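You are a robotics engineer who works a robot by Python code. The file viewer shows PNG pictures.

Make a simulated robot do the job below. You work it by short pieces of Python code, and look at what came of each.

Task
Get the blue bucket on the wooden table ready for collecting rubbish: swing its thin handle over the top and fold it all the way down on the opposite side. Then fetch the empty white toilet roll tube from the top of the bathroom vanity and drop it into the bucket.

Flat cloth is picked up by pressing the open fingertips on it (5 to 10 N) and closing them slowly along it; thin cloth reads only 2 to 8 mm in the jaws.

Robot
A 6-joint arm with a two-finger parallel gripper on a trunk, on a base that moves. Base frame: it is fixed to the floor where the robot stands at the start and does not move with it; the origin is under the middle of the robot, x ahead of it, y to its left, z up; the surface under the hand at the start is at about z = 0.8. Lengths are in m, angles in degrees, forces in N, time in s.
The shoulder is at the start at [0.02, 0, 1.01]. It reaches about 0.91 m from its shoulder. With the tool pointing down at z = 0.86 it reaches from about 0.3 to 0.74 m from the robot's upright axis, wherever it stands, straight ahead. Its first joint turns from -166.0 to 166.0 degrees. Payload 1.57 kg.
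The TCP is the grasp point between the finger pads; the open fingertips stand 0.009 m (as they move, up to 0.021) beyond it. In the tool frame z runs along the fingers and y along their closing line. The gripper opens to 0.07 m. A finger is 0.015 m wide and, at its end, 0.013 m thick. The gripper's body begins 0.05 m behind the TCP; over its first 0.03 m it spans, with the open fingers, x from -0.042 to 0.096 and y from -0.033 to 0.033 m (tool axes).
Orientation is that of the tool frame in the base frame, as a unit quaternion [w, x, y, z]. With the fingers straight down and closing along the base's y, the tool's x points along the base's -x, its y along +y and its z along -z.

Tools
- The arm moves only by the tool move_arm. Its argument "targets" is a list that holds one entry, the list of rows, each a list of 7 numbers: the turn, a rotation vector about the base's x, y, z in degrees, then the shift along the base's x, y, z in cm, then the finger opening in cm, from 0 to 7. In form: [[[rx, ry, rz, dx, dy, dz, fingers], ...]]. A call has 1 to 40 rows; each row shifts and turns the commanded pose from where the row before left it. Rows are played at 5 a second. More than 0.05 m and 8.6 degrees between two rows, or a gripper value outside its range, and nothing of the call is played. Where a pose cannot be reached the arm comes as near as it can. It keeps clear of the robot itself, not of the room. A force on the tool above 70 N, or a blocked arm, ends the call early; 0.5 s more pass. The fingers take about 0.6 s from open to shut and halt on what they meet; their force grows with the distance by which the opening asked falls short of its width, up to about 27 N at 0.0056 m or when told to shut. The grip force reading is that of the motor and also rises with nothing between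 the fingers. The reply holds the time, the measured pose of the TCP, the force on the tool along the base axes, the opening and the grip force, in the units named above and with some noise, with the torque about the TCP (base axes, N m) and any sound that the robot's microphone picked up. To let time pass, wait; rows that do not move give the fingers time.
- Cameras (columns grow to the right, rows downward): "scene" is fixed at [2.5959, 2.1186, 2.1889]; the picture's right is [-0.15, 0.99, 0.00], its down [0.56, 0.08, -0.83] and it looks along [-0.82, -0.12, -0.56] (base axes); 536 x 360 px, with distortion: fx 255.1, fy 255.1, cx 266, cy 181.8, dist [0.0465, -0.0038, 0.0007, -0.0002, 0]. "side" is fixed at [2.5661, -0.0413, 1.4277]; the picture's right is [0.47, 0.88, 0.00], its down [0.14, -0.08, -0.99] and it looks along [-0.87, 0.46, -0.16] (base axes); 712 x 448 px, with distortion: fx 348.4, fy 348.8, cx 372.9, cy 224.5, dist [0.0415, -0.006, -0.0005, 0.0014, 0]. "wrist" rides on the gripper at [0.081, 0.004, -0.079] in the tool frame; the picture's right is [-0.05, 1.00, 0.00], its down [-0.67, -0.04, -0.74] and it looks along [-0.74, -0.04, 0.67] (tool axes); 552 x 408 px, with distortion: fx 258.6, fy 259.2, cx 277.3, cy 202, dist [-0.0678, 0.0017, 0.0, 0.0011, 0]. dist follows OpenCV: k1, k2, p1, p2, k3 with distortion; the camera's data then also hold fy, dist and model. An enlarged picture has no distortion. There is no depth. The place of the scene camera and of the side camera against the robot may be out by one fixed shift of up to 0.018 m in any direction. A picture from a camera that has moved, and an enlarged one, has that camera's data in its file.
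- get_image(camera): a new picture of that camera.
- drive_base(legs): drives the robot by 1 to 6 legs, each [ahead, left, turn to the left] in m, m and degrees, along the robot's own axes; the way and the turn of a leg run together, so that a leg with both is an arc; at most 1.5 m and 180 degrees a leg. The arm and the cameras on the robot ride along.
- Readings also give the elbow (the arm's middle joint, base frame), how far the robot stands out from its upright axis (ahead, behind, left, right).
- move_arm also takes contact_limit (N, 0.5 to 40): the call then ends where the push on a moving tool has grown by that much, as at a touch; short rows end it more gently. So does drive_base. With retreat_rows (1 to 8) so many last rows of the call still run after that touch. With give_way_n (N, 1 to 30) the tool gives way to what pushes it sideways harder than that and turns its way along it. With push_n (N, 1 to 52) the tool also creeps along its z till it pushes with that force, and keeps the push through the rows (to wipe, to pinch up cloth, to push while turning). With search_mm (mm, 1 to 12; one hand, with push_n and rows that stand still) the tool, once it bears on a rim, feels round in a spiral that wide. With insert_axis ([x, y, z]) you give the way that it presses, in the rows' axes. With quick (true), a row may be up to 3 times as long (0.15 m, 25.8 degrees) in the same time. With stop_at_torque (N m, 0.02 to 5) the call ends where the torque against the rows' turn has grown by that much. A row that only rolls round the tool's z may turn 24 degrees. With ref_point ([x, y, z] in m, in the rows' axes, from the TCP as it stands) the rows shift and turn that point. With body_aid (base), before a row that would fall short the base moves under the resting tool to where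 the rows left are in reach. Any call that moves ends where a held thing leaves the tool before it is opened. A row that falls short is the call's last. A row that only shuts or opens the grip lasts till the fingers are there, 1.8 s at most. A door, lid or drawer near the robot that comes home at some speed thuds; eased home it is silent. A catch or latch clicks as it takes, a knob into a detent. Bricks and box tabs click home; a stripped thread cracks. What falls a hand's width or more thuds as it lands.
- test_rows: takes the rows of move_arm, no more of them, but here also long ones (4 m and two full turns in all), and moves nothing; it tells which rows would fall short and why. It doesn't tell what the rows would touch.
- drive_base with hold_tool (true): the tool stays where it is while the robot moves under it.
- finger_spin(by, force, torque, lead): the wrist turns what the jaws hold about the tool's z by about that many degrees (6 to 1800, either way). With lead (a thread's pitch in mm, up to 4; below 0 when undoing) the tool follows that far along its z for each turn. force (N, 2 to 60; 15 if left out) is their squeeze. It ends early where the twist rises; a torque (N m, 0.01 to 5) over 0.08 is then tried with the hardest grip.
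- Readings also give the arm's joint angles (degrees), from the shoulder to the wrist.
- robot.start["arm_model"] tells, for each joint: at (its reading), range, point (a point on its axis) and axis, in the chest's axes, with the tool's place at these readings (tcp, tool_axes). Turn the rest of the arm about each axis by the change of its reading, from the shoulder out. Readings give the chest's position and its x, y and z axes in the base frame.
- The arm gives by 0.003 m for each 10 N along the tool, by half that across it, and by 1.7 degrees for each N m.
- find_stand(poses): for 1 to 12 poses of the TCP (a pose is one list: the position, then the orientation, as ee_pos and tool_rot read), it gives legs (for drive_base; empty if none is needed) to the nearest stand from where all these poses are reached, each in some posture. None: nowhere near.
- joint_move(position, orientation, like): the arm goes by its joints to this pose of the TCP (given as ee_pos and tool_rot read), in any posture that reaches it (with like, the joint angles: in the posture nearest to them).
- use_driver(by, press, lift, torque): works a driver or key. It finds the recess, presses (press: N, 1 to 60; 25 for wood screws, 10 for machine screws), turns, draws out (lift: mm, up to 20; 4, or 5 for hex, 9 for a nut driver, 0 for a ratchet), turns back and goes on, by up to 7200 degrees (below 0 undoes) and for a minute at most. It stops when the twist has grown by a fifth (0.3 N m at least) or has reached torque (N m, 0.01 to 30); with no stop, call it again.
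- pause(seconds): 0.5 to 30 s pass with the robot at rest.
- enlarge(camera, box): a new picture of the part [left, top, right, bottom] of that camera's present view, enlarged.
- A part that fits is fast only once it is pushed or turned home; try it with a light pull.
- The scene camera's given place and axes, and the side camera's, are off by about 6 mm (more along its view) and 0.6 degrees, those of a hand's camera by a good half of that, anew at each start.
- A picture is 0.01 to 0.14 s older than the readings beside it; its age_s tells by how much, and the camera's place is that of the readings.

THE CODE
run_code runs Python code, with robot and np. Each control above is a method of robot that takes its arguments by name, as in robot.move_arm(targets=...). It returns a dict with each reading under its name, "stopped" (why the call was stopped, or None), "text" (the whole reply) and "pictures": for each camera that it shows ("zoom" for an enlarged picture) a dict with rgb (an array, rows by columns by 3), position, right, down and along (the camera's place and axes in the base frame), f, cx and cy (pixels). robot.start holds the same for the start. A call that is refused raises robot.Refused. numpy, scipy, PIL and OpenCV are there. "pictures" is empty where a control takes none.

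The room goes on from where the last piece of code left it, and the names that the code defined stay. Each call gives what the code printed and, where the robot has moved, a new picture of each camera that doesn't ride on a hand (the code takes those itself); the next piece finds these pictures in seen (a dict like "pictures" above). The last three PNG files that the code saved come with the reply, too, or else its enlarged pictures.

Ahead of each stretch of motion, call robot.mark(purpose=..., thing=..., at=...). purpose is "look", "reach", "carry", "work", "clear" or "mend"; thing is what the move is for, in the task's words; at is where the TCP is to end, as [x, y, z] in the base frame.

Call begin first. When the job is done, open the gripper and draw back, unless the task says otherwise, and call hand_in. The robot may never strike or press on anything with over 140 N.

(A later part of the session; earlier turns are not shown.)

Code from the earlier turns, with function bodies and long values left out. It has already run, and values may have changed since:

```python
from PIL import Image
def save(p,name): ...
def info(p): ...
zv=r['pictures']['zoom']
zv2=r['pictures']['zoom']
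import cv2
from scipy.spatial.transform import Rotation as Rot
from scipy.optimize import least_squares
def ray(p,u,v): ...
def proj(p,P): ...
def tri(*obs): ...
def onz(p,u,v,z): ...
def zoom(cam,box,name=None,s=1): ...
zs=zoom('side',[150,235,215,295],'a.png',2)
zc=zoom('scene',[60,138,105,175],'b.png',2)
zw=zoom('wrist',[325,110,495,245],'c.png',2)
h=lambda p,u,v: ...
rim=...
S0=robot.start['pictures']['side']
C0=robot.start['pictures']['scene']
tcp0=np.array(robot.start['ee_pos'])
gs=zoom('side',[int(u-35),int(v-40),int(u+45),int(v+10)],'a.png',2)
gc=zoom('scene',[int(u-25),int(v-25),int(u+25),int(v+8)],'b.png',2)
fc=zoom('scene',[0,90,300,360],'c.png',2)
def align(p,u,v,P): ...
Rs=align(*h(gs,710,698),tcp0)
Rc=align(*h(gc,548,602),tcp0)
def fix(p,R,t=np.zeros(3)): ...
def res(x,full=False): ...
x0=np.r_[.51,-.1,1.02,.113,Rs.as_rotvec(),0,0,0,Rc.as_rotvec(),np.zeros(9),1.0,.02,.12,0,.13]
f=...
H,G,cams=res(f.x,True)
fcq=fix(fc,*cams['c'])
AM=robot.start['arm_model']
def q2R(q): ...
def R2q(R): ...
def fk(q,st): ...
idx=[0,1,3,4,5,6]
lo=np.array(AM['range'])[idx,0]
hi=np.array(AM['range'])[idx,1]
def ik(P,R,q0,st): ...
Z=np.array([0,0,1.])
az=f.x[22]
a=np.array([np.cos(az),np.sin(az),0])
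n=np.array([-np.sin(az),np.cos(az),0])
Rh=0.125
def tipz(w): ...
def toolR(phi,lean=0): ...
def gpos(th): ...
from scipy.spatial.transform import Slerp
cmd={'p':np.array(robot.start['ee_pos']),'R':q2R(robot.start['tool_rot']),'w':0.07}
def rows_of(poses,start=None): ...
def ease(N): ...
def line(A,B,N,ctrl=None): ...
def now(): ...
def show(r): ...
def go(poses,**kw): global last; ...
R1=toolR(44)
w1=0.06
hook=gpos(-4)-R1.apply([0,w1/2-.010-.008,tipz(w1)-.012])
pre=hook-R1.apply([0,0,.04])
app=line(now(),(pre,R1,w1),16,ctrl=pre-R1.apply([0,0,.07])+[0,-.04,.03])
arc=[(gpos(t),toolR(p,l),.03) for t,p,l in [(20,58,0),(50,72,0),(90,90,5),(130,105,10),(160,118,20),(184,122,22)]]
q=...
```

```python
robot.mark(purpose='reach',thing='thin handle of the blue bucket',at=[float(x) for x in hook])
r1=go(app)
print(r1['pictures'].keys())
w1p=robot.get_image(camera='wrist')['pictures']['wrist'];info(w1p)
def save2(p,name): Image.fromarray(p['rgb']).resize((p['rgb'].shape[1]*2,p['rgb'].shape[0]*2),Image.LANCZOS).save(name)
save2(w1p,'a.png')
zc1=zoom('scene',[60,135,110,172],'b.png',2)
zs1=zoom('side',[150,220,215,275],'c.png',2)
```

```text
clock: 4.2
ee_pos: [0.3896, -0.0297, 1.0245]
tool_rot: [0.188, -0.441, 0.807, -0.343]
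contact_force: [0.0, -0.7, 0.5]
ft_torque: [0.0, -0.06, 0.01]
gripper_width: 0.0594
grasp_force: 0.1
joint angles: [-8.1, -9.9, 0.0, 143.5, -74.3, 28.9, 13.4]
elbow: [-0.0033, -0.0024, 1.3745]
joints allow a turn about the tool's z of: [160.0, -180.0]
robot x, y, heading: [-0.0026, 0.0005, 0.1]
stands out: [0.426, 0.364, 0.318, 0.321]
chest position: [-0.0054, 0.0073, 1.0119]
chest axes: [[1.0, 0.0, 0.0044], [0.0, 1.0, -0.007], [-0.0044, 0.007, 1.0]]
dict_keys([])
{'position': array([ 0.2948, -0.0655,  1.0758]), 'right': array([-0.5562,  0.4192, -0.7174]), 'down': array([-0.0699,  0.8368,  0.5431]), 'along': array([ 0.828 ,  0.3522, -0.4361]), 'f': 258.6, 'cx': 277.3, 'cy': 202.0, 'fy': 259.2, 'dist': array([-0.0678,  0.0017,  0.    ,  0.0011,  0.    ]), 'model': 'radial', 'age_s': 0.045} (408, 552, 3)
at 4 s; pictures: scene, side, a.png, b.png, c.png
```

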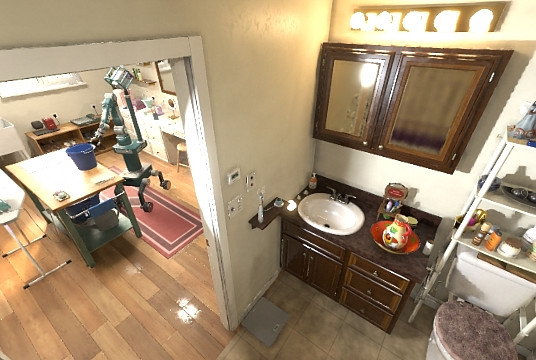

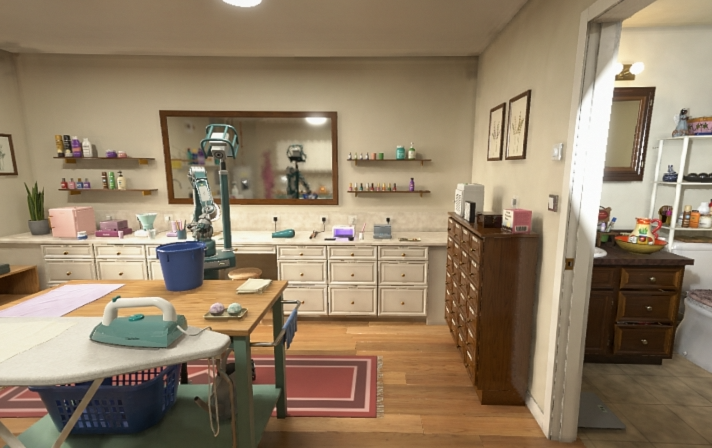

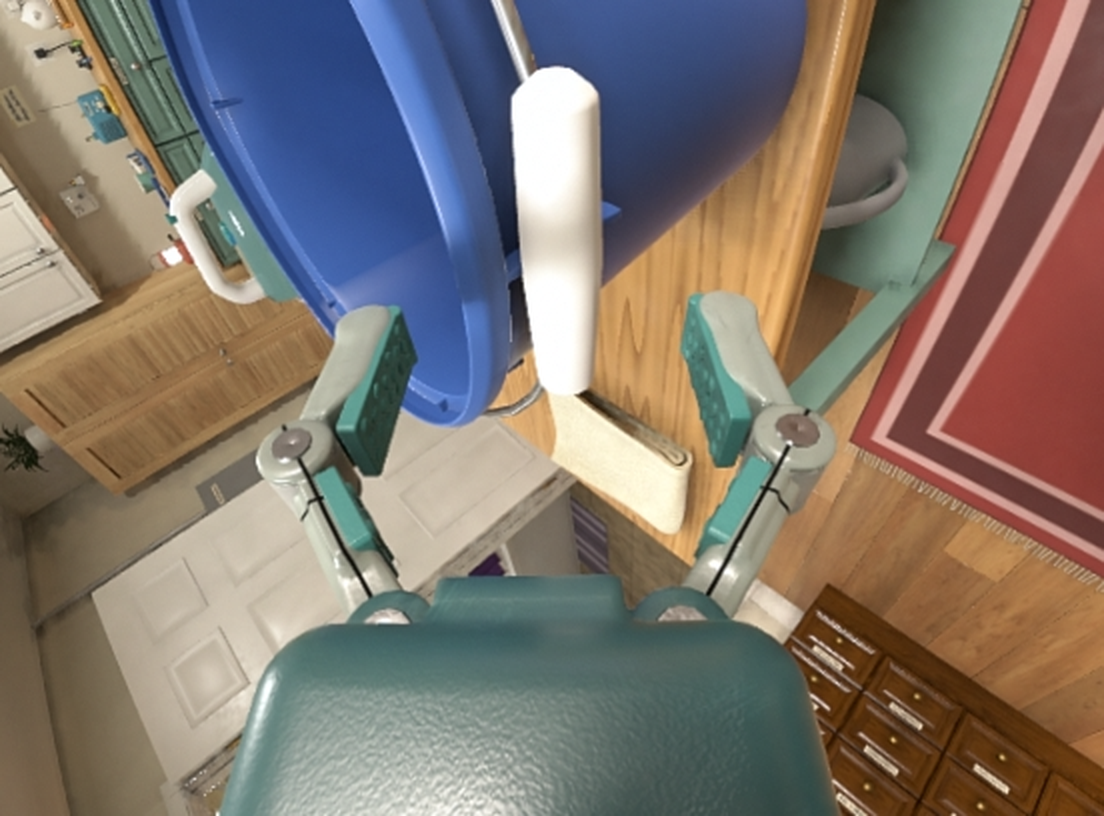

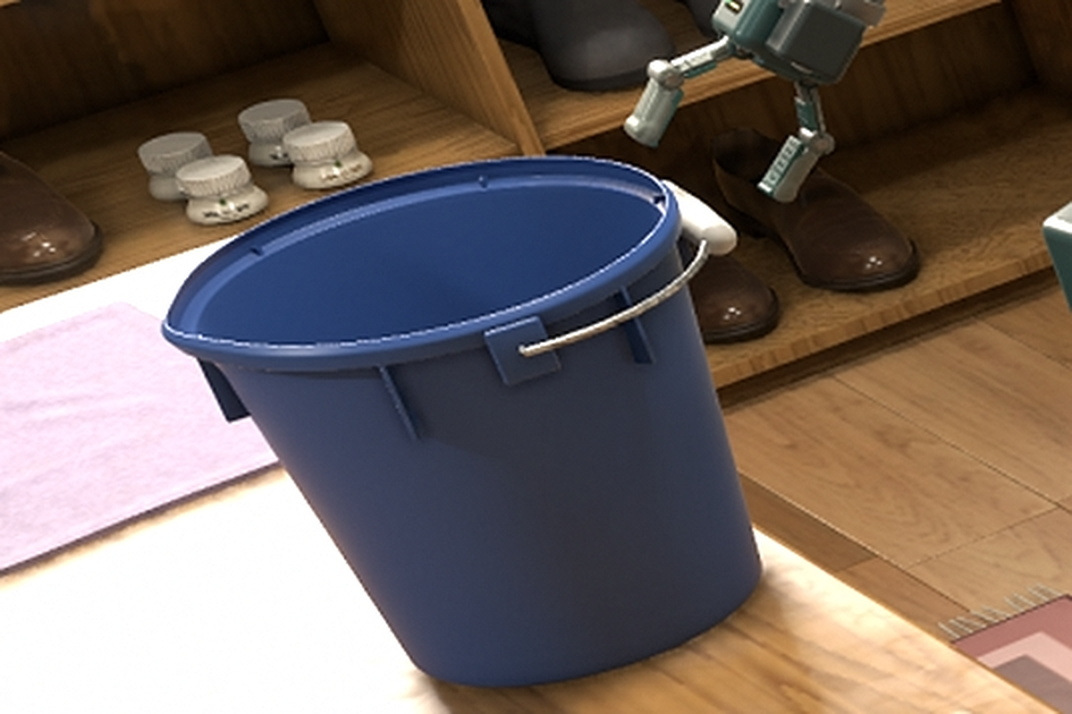

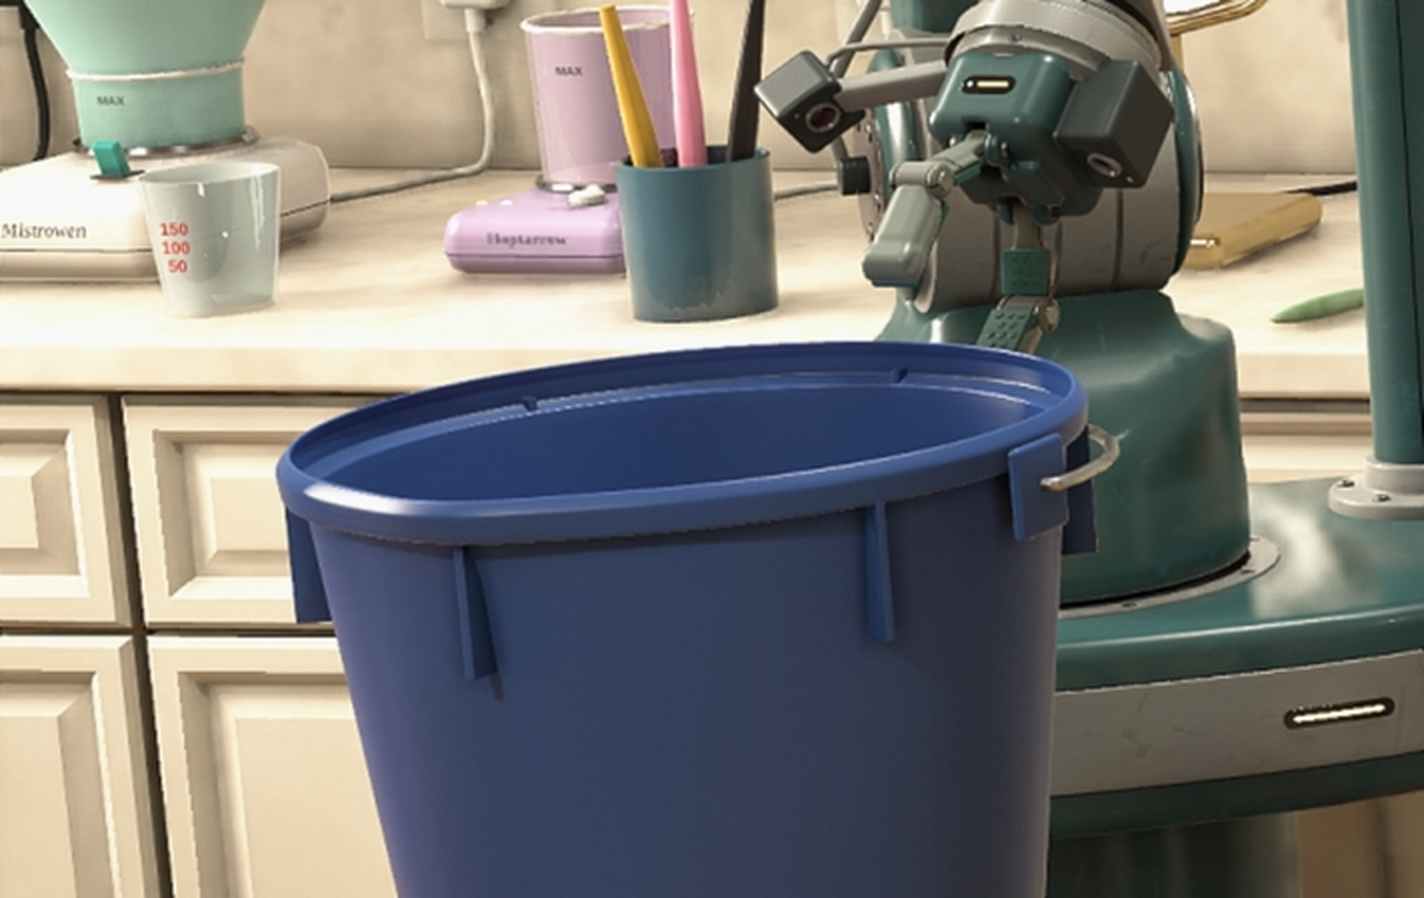

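```python
R0t=q2R(robot.start['tool_rot']);R1t=q2R(r1['tool_rot']);tcp1=np.array(r1['ee_pos'])
rim['v']=(w1p,[(352,0),(385,90),(420,170),(445,235),(460,300),(467,370),(462,415),(155,0),(175,75),(205,140),(250,220),(300,300),(420,420)])
wire={'v':(w1p,[(503,0),(528,70),(535,395),(500,413)]),'w':(zw,[(280,272),(400,215),(520,178),(640,163),(720,167)]),'c':(zc,[(600,286),(660,262),(710,235),(745,205)]),'s':(zs,[(1050,212),(1078,185)])}
def res(x,full=False):
    c=x[:3];r=x[3]
    cams={'s':(Rot.from_rotvec(x[4:7]),x[7:10]),'c':(Rot.from_rotvec(x[10:13]),x[13:16]),
      'w':(Rot.from_rotvec(R0t.apply(x[16:19])),R0t.apply(x[19:22])),'v':(Rot.from_rotvec(R1t.apply(x[16:19])),R1t.apply(x[19:22]))}
    az,dz,rh,th,Rh,L,Rw=x[22:29]
    ax=np.array([np.cos(az),np.sin(az),0]);n=np.array([-np.sin(az),np.cos(az),0]);H=c-[0,0,dz];dr=np.cos(th)*n+np.sin(th)*Z
    out=[];t=np.linspace(0,2*np.pi,720)[:,None]
    for obs,C3,sg in((rim,c+r*(np.cos(t)*ax+np.sin(t)*n),.002),(wire,H+rh*np.cos(t)*ax+Rw*np.sin(t)*dr,.0015)):
      for k,(p,pts) in obs.items():
        q=fix(p,*cams[k])
        for u,v in pts:
            o,d=ray(*h(q,u,v));E=(C3-o)-np.outer((C3-o)@d,d);i=np.argmin((E**2).sum(1));T=C3[min(i+1,719)]-C3[max(i-1,0)];m=np.cross(T,d);out.append(E[i]@m/np.linalg.norm(m)/sg)
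    def pt(p,k,u,v,P,sg):
        o,d=ray(*h(fix(p,*cams[k]),u,v));e=(P-o)-d*np.dot(P-o,d);out.extend(e/sg)
        if full: print(k,u,v,e)
    pt(gs,'s',710,698,tcp0,.002);pt(gc,'c',548,602,tcp0,.002)
    pt(zc1,'c',706,166,tcp1+R1t.apply([0,0,.013]),.002)
    pt(zc,'c',572,292,H+rh*ax,.002);pt(zs,'s',1020,220,H+rh*ax,.002);pt(zw,'w',170,367,H-rh*ax,.002)
    G=H+Rh*dr
    pt(zc,'c',768,181,G+L*ax,.002);pt(zw,'w',762,152,G-L*ax,.002);pt(zw,'w',945,283,G+L*ax,.002);pt(w1p,'v',555,100,G-L*ax,.0015);pt(w1p,'v',565,378,G+L*ax,.0015)
    out.extend(x[4:7]/.008);out.extend(x[10:13]/.008);out.extend(x[16:19]/.004)
    out.extend(x[7:10]/.011);out.extend(x[13:16]/.011);out.extend(x[19:22]/.002)
    if full: return H,G,cams
    return np.array(out)
f2=least_squares(res,np.r_[f.x,.04,.125],x_scale=.01,loss='soft_l1',jac=lambda x:np.stack([(res(x+2e-4*e)-res(x-2e-4*e))/4e-4 for e in np.eye(len(x))],1),max_nfev=25)
print(f2.x,f2.cost,np.degrees(f2.x[[22,25]]));H,G,cams=res(f2.x,True);print(H,G)
print('grip in tool',R1t.inv().apply(G-tcp1))
wq=fix(w1p,*cams['v'])
for p in (w1p,wq): print(proj(p,tcp1+R1t.apply([[.0075,-.0297,.013],[-.0075,-.0297,.013],[.0075,.0297,.013],[-.0075,.0297,.013]]))*2+.5)
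d=np.linalg.norm(G-wq['position']);print('dia',d*np.linalg.norm(ray(*h(wq,524,255))[1]-ray(*h(wq,602,255))[1]))
```

```text
[ 0.5144 -0.1074  1.02    0.1119 -0.0019 -0.0021  0.0066 -0.0018 -0.0053
 -0.0004 -0.0117  0.0004 -0.0036 -0.0009 -0.0031 -0.0004  0.0018  0.001
 -0.0002 -0.0077  0.0014  0.0018  0.9869  0.02    0.1205 -0.055   0.121
  0.041   0.1219] 15.627197570535005 [56.547  -3.1518]
s 710 698 [ 0.0001  0.0002 -0.0018]
c 548 602 [-0.0002  0.0009 -0.0018]
c 706 166 [ 0.0002 -0.0001 -0.0001]
c 572 292 [ 0.0009 -0.0006 -0.0004]
s 1020 220 [ 0.0002  0.0009 -0.0008]
w 170 367 [-0.     -0.0004 -0.0001]
c 768 181 [-0.     -0.0004  0.0007]
w 762 152 [-0.0006 -0.0011 -0.0012]
w 945 283 [0.0005 0.0002 0.0005]
v 555 100 [ 0.0001  0.0005 -0.    ]
v 565 378 [-0.0002 -0.0002 -0.0005]
[ 0.5144 -0.1074  1.    ] [ 0.4136 -0.0407  0.9933]
grip in tool [-0.0036  0.0043  0.0405]
[[419.8614 325.2434]
 [434.3702 372.0163]
 [681.2385 313.9098]
 [673.5424 362.5333]]
[[404.1443 303.4064]
 [420.7179 354.6431]
 [681.1028 291.1411]
 [673.0418 344.5831]]
dia 0.020474361645875086
at 4 s; pictures: none, as the robot has not moved
```

```python
az=f2.x[22];a=np.array([np.cos(az),np.sin(az),0]);n=np.array([-np.sin(az),np.cos(az),0]);Rh=f2.x[26];th0=np.degrees(f2.x[25])
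for k,(p,pts) in rim.items():
    Q=np.array([onz(*h(fix(p,*cams[k]),u,v),f2.x[2])-H for u,v in pts])
    print(k,[(int(np.degrees(np.arctan2(q@n,q@a))),round(float(np.hypot(q@n,q@a))*1000)) for q in Q])
print('hinge+',tri(h(fix(zc,*cams['c']),572,292),h(fix(zs,*cams['s']),1020,220)),H+f2.x[24]*a)
zz=zoom('wrist',[190,20,360,230],'a.png',2)
zz2=zoom('scene',[84,141,100,153],'b.png',2)
```

```text
s [(-123, 110), (-104, 112), (-87, 115), (-69, 113), (-54, 110), (-39, 111), (-21, 112), (0, 114), (20, 112), (62, 113), (87, 114), (105, 111), (122, 109), (139, 111), (158, 108), (179, 110), (-160, 110)]
c [(-91, 118), (-61, 109), (-34, 107), (-11, 109), (12, 112), (40, 111), (68, 112), (102, 112), (129, 111), (155, 110), (-179, 108), (-151, 110), (-124, 109)]
w [(142, 112), (133, 112), (122, 112), (110, 112), (98, 113), (85, 114), (67, 112), (41, 112), (23, 113), (4, 111), (-73, 113), (-91, 119), (-118, 111), (-142, 113), (-161, 113), (-174, 111)]
v [(123, 113), (114, 109), (106, 111), (99, 112), (89, 111), (74, 110), (58, 112), (-122, 98), (-99, 114), (-83, 116), (-61, 112), (-37, 116), (28, 110)]
hinge+ (array([ 0.5787, -0.0075,  1.    ]), [0.00032734817181770024, 0.00032734817181780275]) [ 0.5808 -0.0068  1.    ]
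at 4 s; pictures: a.png, b.png
```

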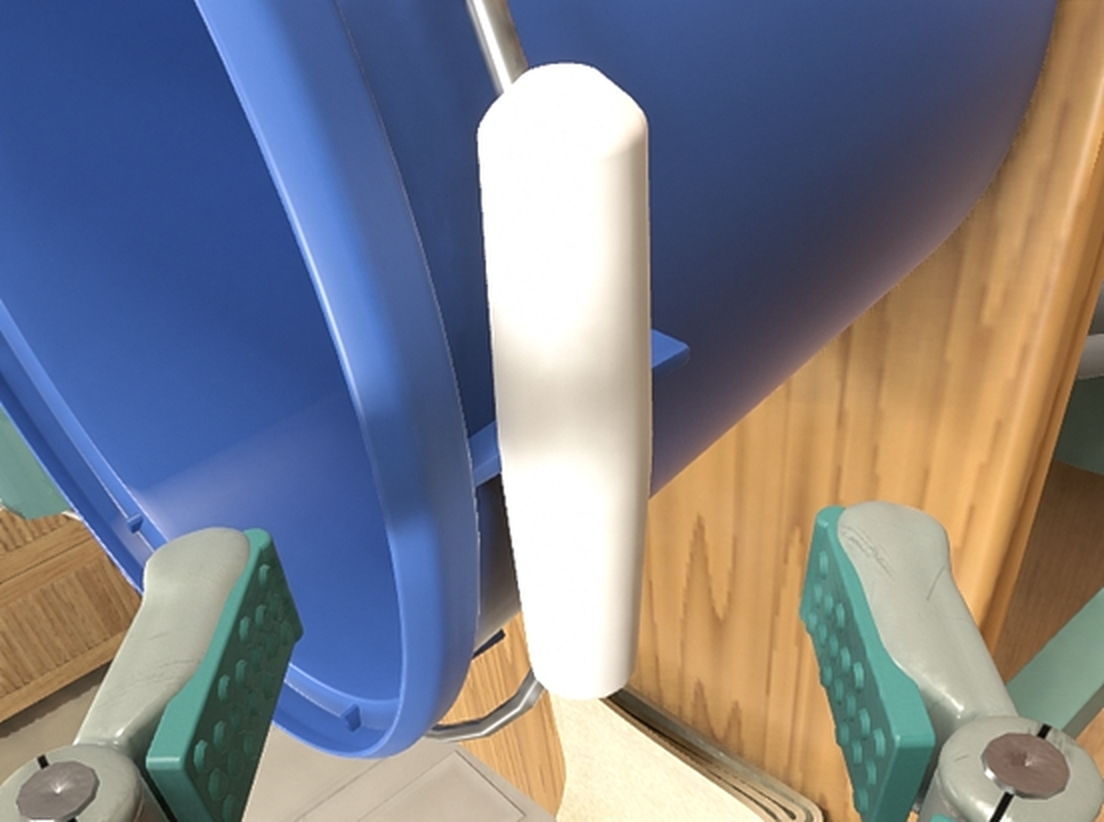

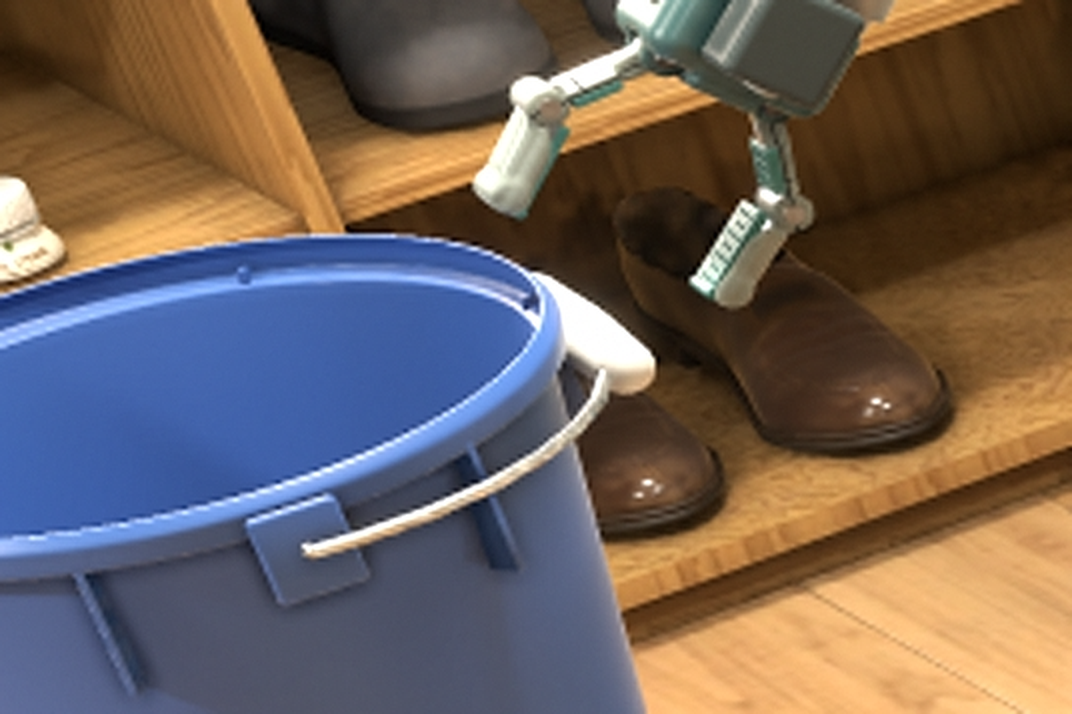

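```python
Rh=0.122;aoff=-0.014
def fork(th,phi,w,yg,t=0.012,lean=0):
    R=toolR(phi,lean)
    return (gpos(th)+aoff*a-R.apply([0,yg,tipz(w)-t]),R,w)
hk=fork(th0,44,.06,.014)
print(hk[0],R1.inv().apply(hk[0]-cmd['p']))
ins=line(now(),hk,6)
lift=[]
for s in ease(9):
    th=th0-3+s*(25-th0+3)
    lift.append(fork(max(th,th0),44+s*22,.06,.014+.0075*min(1,s*31/3)))
print(np.array(rows_of(ins+lift)).round(2))
print(robot.test_rows(targets=[rows_of(ins+lift)])['text'])
robot.mark(purpose='work',thing='thin handle of the blue bucket',at=[float(x) for x in lift[-1][0]])
r2=go(ins+lift)
def look(cb=[58,128,112,174],sb=[145,215,220,295]):
    global wp,zc_,zs_
    wp=robot.get_image(camera='wrist')['pictures']['wrist'];save2(wp,'a.png')
    zc_=zoom('scene',cb,'b.png',2);zs_=zoom('side',sb,'c.png',2)
look()
```

```text
[ 0.4124 -0.0567  1.0042] [ 0.011  -0.0094  0.0401]
[[-0.   -0.   -0.05  0.18 -0.21 -0.16  6.  ]
 [-0.    0.   -0.13  0.44 -0.53 -0.39  6.  ]
 [ 0.    0.   -0.17  0.57 -0.68 -0.51  6.  ]
 [ 0.   -0.   -0.17  0.57 -0.68 -0.51  6.  ]
 [-0.   -0.   -0.13  0.44 -0.53 -0.39  6.  ]
 [ 0.    0.   -0.05  0.18 -0.21 -0.16  6.  ]
 [ 0.42  0.63  0.    0.17 -0.11  0.18  6.  ]
 [ 1.11  1.69  0.    0.32 -0.21  0.49  6.  ]
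 [ 1.61  2.44  0.    0.06 -0.04  0.8   6.  ]
 [ 1.91  2.9  -0.    0.14 -0.09  0.95  6.  ]
 [ 2.01  3.05  0.    0.22 -0.15  0.98  6.  ]
 [ 1.91  2.9  -0.    0.28 -0.19  0.91  6.  ]
 [ 1.61  2.44 -0.    0.29 -0.19  0.74  6.  ]
 [ 1.11  1.69 -0.    0.23 -0.15  0.5   6.  ]
 [ 0.42  0.63  0.    0.09 -0.06  0.18  6.  ]]
every row is in reach
clock: 7.5
ee_pos: [0.4306, -0.0713, 1.0602]
tool_rot: [0.099, -0.464, 0.861, -0.183]
contact_force: [-1.1, 0.7, 0.1]
ft_torque: [0.04, -0.01, 0.0]
gripper_width: 0.0594
grasp_force: 0.2
joint angles: [6.0, -2.4, 0.0, 121.9, -16.2, 40.3, -52.3]
elbow: [0.0455, -0.0035, 1.3691]
joints allow a turn about the tool's z of: [220.0, -120.0]
robot x, y, heading: [-0.0026, 0.0005, 0.1]
stands out: [0.472, 0.364, 0.318, 0.322]
chest position: [-0.0052, 0.0071, 1.0119]
chest axes: [[1.0, 0.0, 0.0042], [0.0, 1.0, -0.0069], [-0.0042, 0.0069, 1.0]]
at 8 s; pictures: scene, side, a.png, b.png, c.png
```

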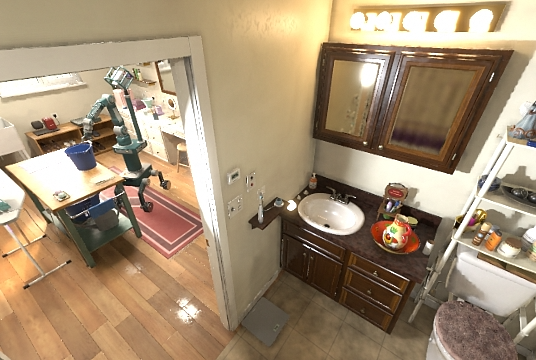

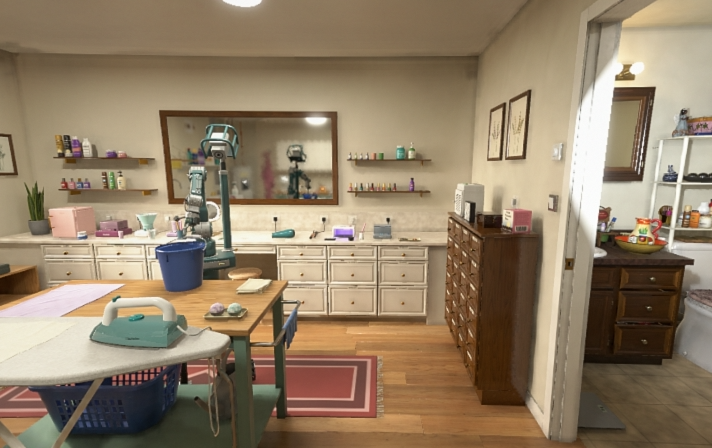

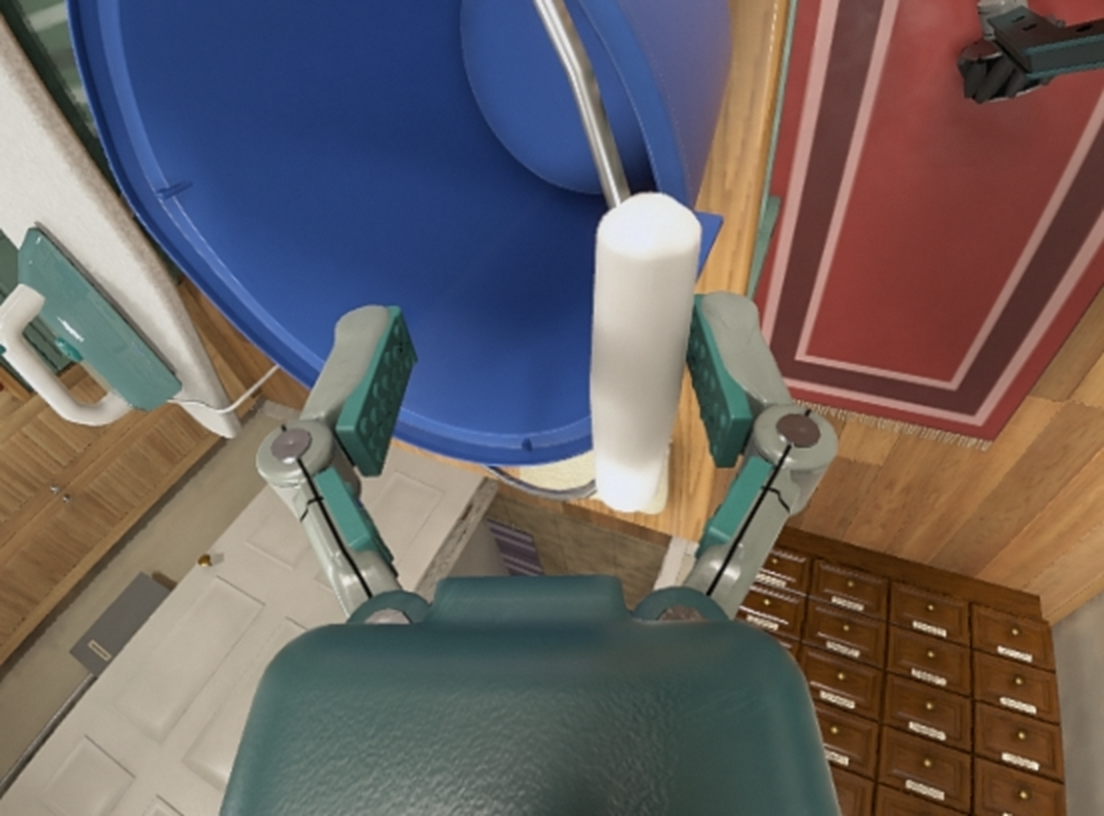

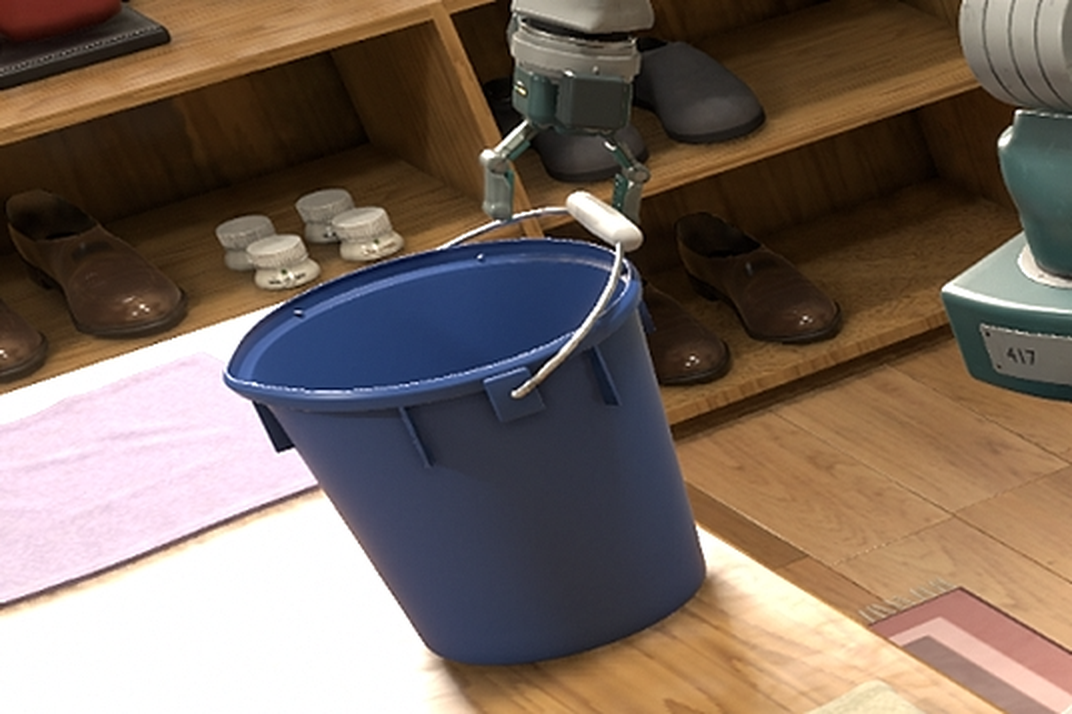

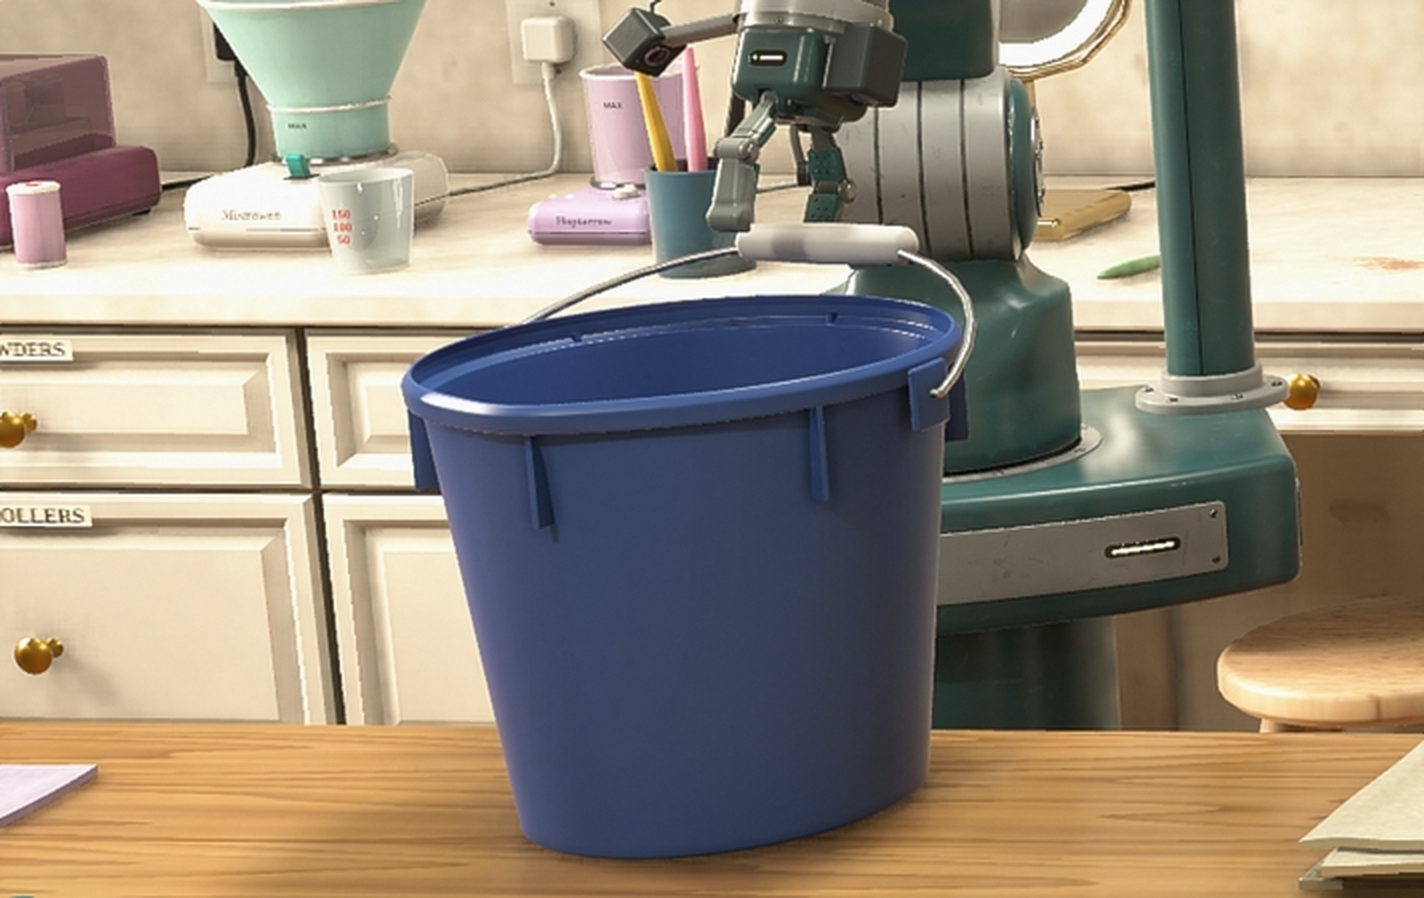

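```python
FC=lambda p:fix(p,*cams['c']);FS=lambda p:fix(p,*cams['s'])
def FW(p,st):
    R=q2R(st['tool_rot']);return fix(p,Rot.from_rotvec(R.apply(f2.x[16:19])),R.apply(f2.x[19:22]))
B=np.stack([a,n,Z])
X,e=tri(h(FC(zc_),515,395),h(FS(zs_),937,393));print('hinge',B@(X-H),e)
X,e=tri(h(FC(zc_),629,237),h(FS(zs_),908,240),h(FW(wp,r2),628,495));print('grip+',B@(X-H),e)
X,e=tri(h(FC(zc_),580,204),h(FS(zs_),745,243),h(FW(wp,r2),649,228));print('grip-',B@(X-H),e,q2R(r2['tool_rot']).inv().apply(X-r2['ee_pos']))
zs2=zoom('side',[150,235,215,295]);zc2=zoom('scene',[60,138,105,175])
for nm,(p,q) in zip('ab',((zs,zs2),(zc,zc2))):
    g=lambda p:p['rgb'].mean(2).astype(np.uint8)
    save2({'rgb':np.stack([g(p),g(q),g(q)],2)},nm+'.png')
```

```text
hinge [ 0.1203 -0.0056  0.0003] [0.00022067038304490107, 0.00022067038304472106]
grip+ [0.0421 0.1057 0.0477] [0.0014826979846026358, 0.00131691132077021, 0.0006456168035208151]
grip- [-0.0417  0.1039  0.0456] [0.000450801640378573, 0.0009095281583992773, 0.0007414242112447757] [0.0256 0.0188 0.0076]
at 8 s; pictures: a.png, b.png
```

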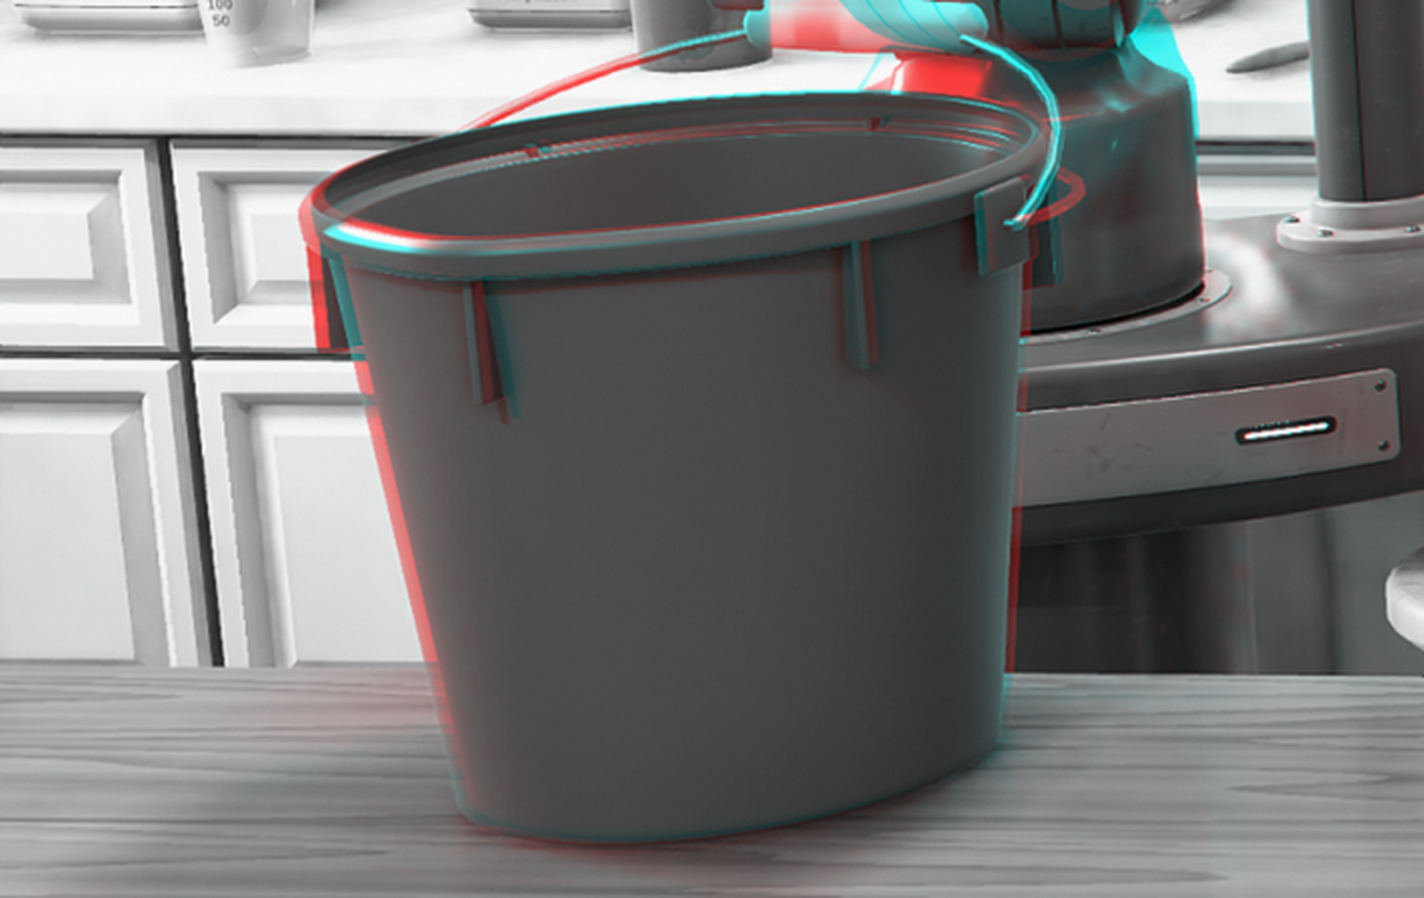

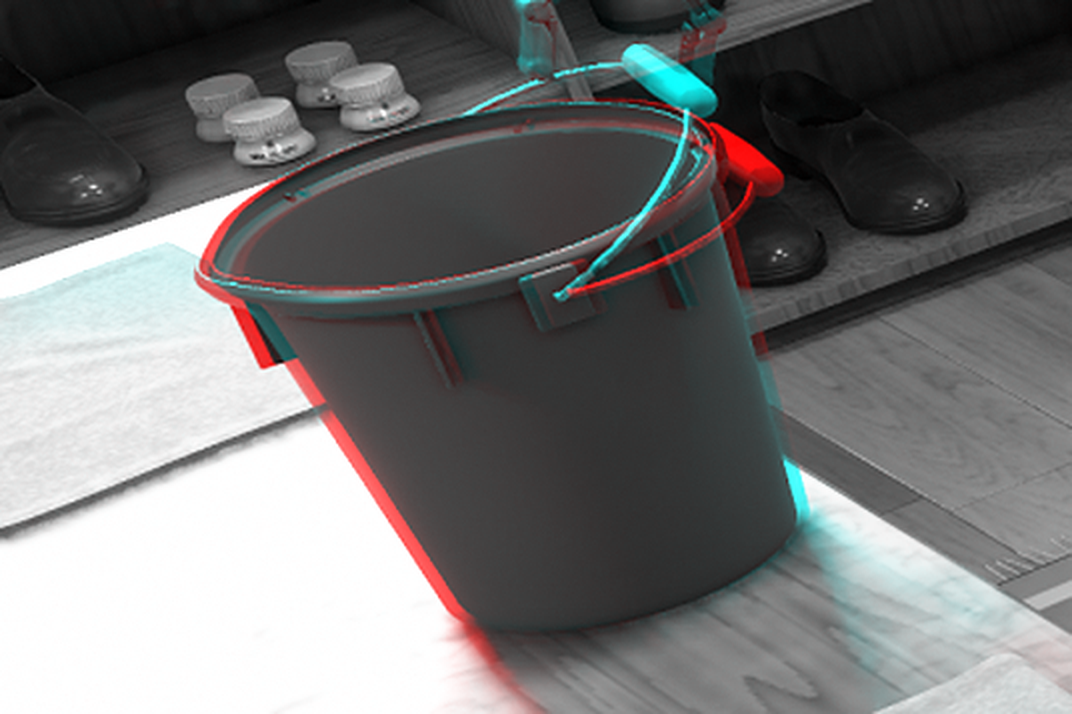

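```python
H0=H.copy();H=H0-0.006*n;Rh=0.121
from scipy.interpolate import PchipInterpolator as PC
phi_f=PC([23,55,90,120,150],[66,72,92,109,117]);w_f=PC([23,30,65,150],[.06,.055,.027,.027]);t_f=PC([23,70,110,150],[.006,.015,.016,.014]);l_f=PC([23,60,150],[0,2,22])
print(fork(23.5,66,.06,.019,.006)[0],cmd['p'])
N=24;sw=[];d0=cmd['p']-fork(23.5,66,.06,.019,.006)[0]
u=np.arange(1,N+1)/N;v=np.minimum(1,np.minimum(u/.2,(1+1/N-u)/.2));S=np.cumsum(v)/v.sum()
for s in S:
    th=23.5+s*(150-23.5);w=float(w_f(th));P,R,w=fork(th,float(phi_f(th)),w,w/2-.011,float(t_f(th)),float(l_f(th)));sw.append((P+d0*max(0,1-4*s),R,w))
print(np.array(rows_of(sw)).round(2))
t=robot.test_rows(targets=[rows_of(sw)])['text'];print(t)
q=r2['joint angles']
for P,R,w in sw[::4]+sw[-1:]:
    q,e=ik(P,R,q,r2);print(q.round(0),round(e,4))
if 'every row' in t:
    robot.mark(purpose='work',thing='thin handle of the blue bucket',at=[float(x) for x in sw[-1][0]])
    r3=go(sw);look()
```

```text
[ 0.4311 -0.0691  1.0626] [ 0.4304 -0.0686  1.0615]
[[ 0.03  0.02  0.01  0.05 -0.03  0.23  5.87]
 [ 0.11  0.1   0.02  0.14 -0.1   0.46  5.69]
 [ 0.3   0.28  0.04  0.25 -0.17  0.66  5.4 ]
 [ 0.63  0.58  0.08  0.36 -0.24  0.82  4.92]
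 [ 1.02  0.95  0.13  0.49 -0.33  0.9   4.26]
 [ 1.22  1.12  0.15  0.58 -0.39  0.8   3.61]
 [ 1.33  1.2   0.15  0.7  -0.47  0.7   3.07]
 [ 1.74  1.76  0.14  0.85 -0.56  0.59  2.75]
 [ 2.35  2.48  0.15  1.02 -0.68  0.5   2.7 ]
 [ 2.79  2.89  0.13  1.08 -0.72  0.39  2.7 ]
 [ 3.04  3.    0.09  1.11 -0.74  0.25  2.7 ]
 [ 3.08  2.82  0.03  1.12 -0.75  0.11  2.7 ]
 [ 2.99  2.46 -0.04  1.12 -0.75 -0.03  2.7 ]
 [ 3.2   2.57 -0.13  1.12 -0.75 -0.18  2.7 ]
 [ 3.31  2.54 -0.23  1.09 -0.73 -0.32  2.7 ]
 [ 3.22  2.23 -0.35  1.06 -0.71 -0.45  2.7 ]
 [ 2.94  1.66 -0.46  1.01 -0.68 -0.57  2.7 ]
 [ 2.61  1.02 -0.57  0.95 -0.65 -0.69  2.7 ]
 [ 2.55  0.8  -0.67  0.88 -0.61 -0.8   2.7 ]
 [ 2.46  0.55 -0.76  0.8  -0.56 -0.9   2.7 ]
 [ 1.94  0.21 -0.7   0.6  -0.43 -0.82  2.7 ]
 [ 1.38 -0.02 -0.57  0.41 -0.3  -0.65  2.7 ]
 [ 0.87 -0.1  -0.39  0.25 -0.18 -0.45  2.7 ]
 [ 0.42 -0.08 -0.2   0.12 -0.09 -0.23  2.7 ]]
every row is in reach
[  5.  -4.   0. 122. -17.  42. -50.] 0.0
[  7.  -2.   0. 115. -12.  49. -57.] 0.0
[ 12.   5.   0. 101.  -2.  62. -68.] 0.0
[ 17.  20.   0.  79.   7.  82. -75.] 0.0
[ 21.  38.   0.  56.  16. 101. -75.] 0.0
[ 25.  52.   0.  39.  25. 110. -72.] 0.0
[ 25.  55.   0.  36.  27. 111. -72.] 0.0
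clock: 12.6
ee_pos: [0.6016, -0.1857, 1.0645]
tool_rot: [0.053, -0.413, 0.862, 0.288]
contact_force: [-0.3, -0.8, 0.4]
ft_torque: [-0.02, -0.03, -0.01]
gripper_width: 0.0271
grasp_force: 0.1
joint angles: [25.8, 56.7, 0.0, 33.3, 27.5, 111.8, -71.5]
elbow: [0.3081, -0.1392, 1.1775]
joints allow a turn about the tool's z of: [240.0, -100.0]
robot x, y, heading: [-0.0026, 0.0005, 0.1]
stands out: [0.686, 0.364, 0.317, 0.351]
chest position: [-0.0031, 0.0061, 1.0128]
chest axes: [[1.0, 0.0, 0.0032], [0.0, 1.0, -0.0058], [-0.0032, 0.0058, 1.0]]
at 13 s; pictures: scene, side, a.png, b.png, c.png
```

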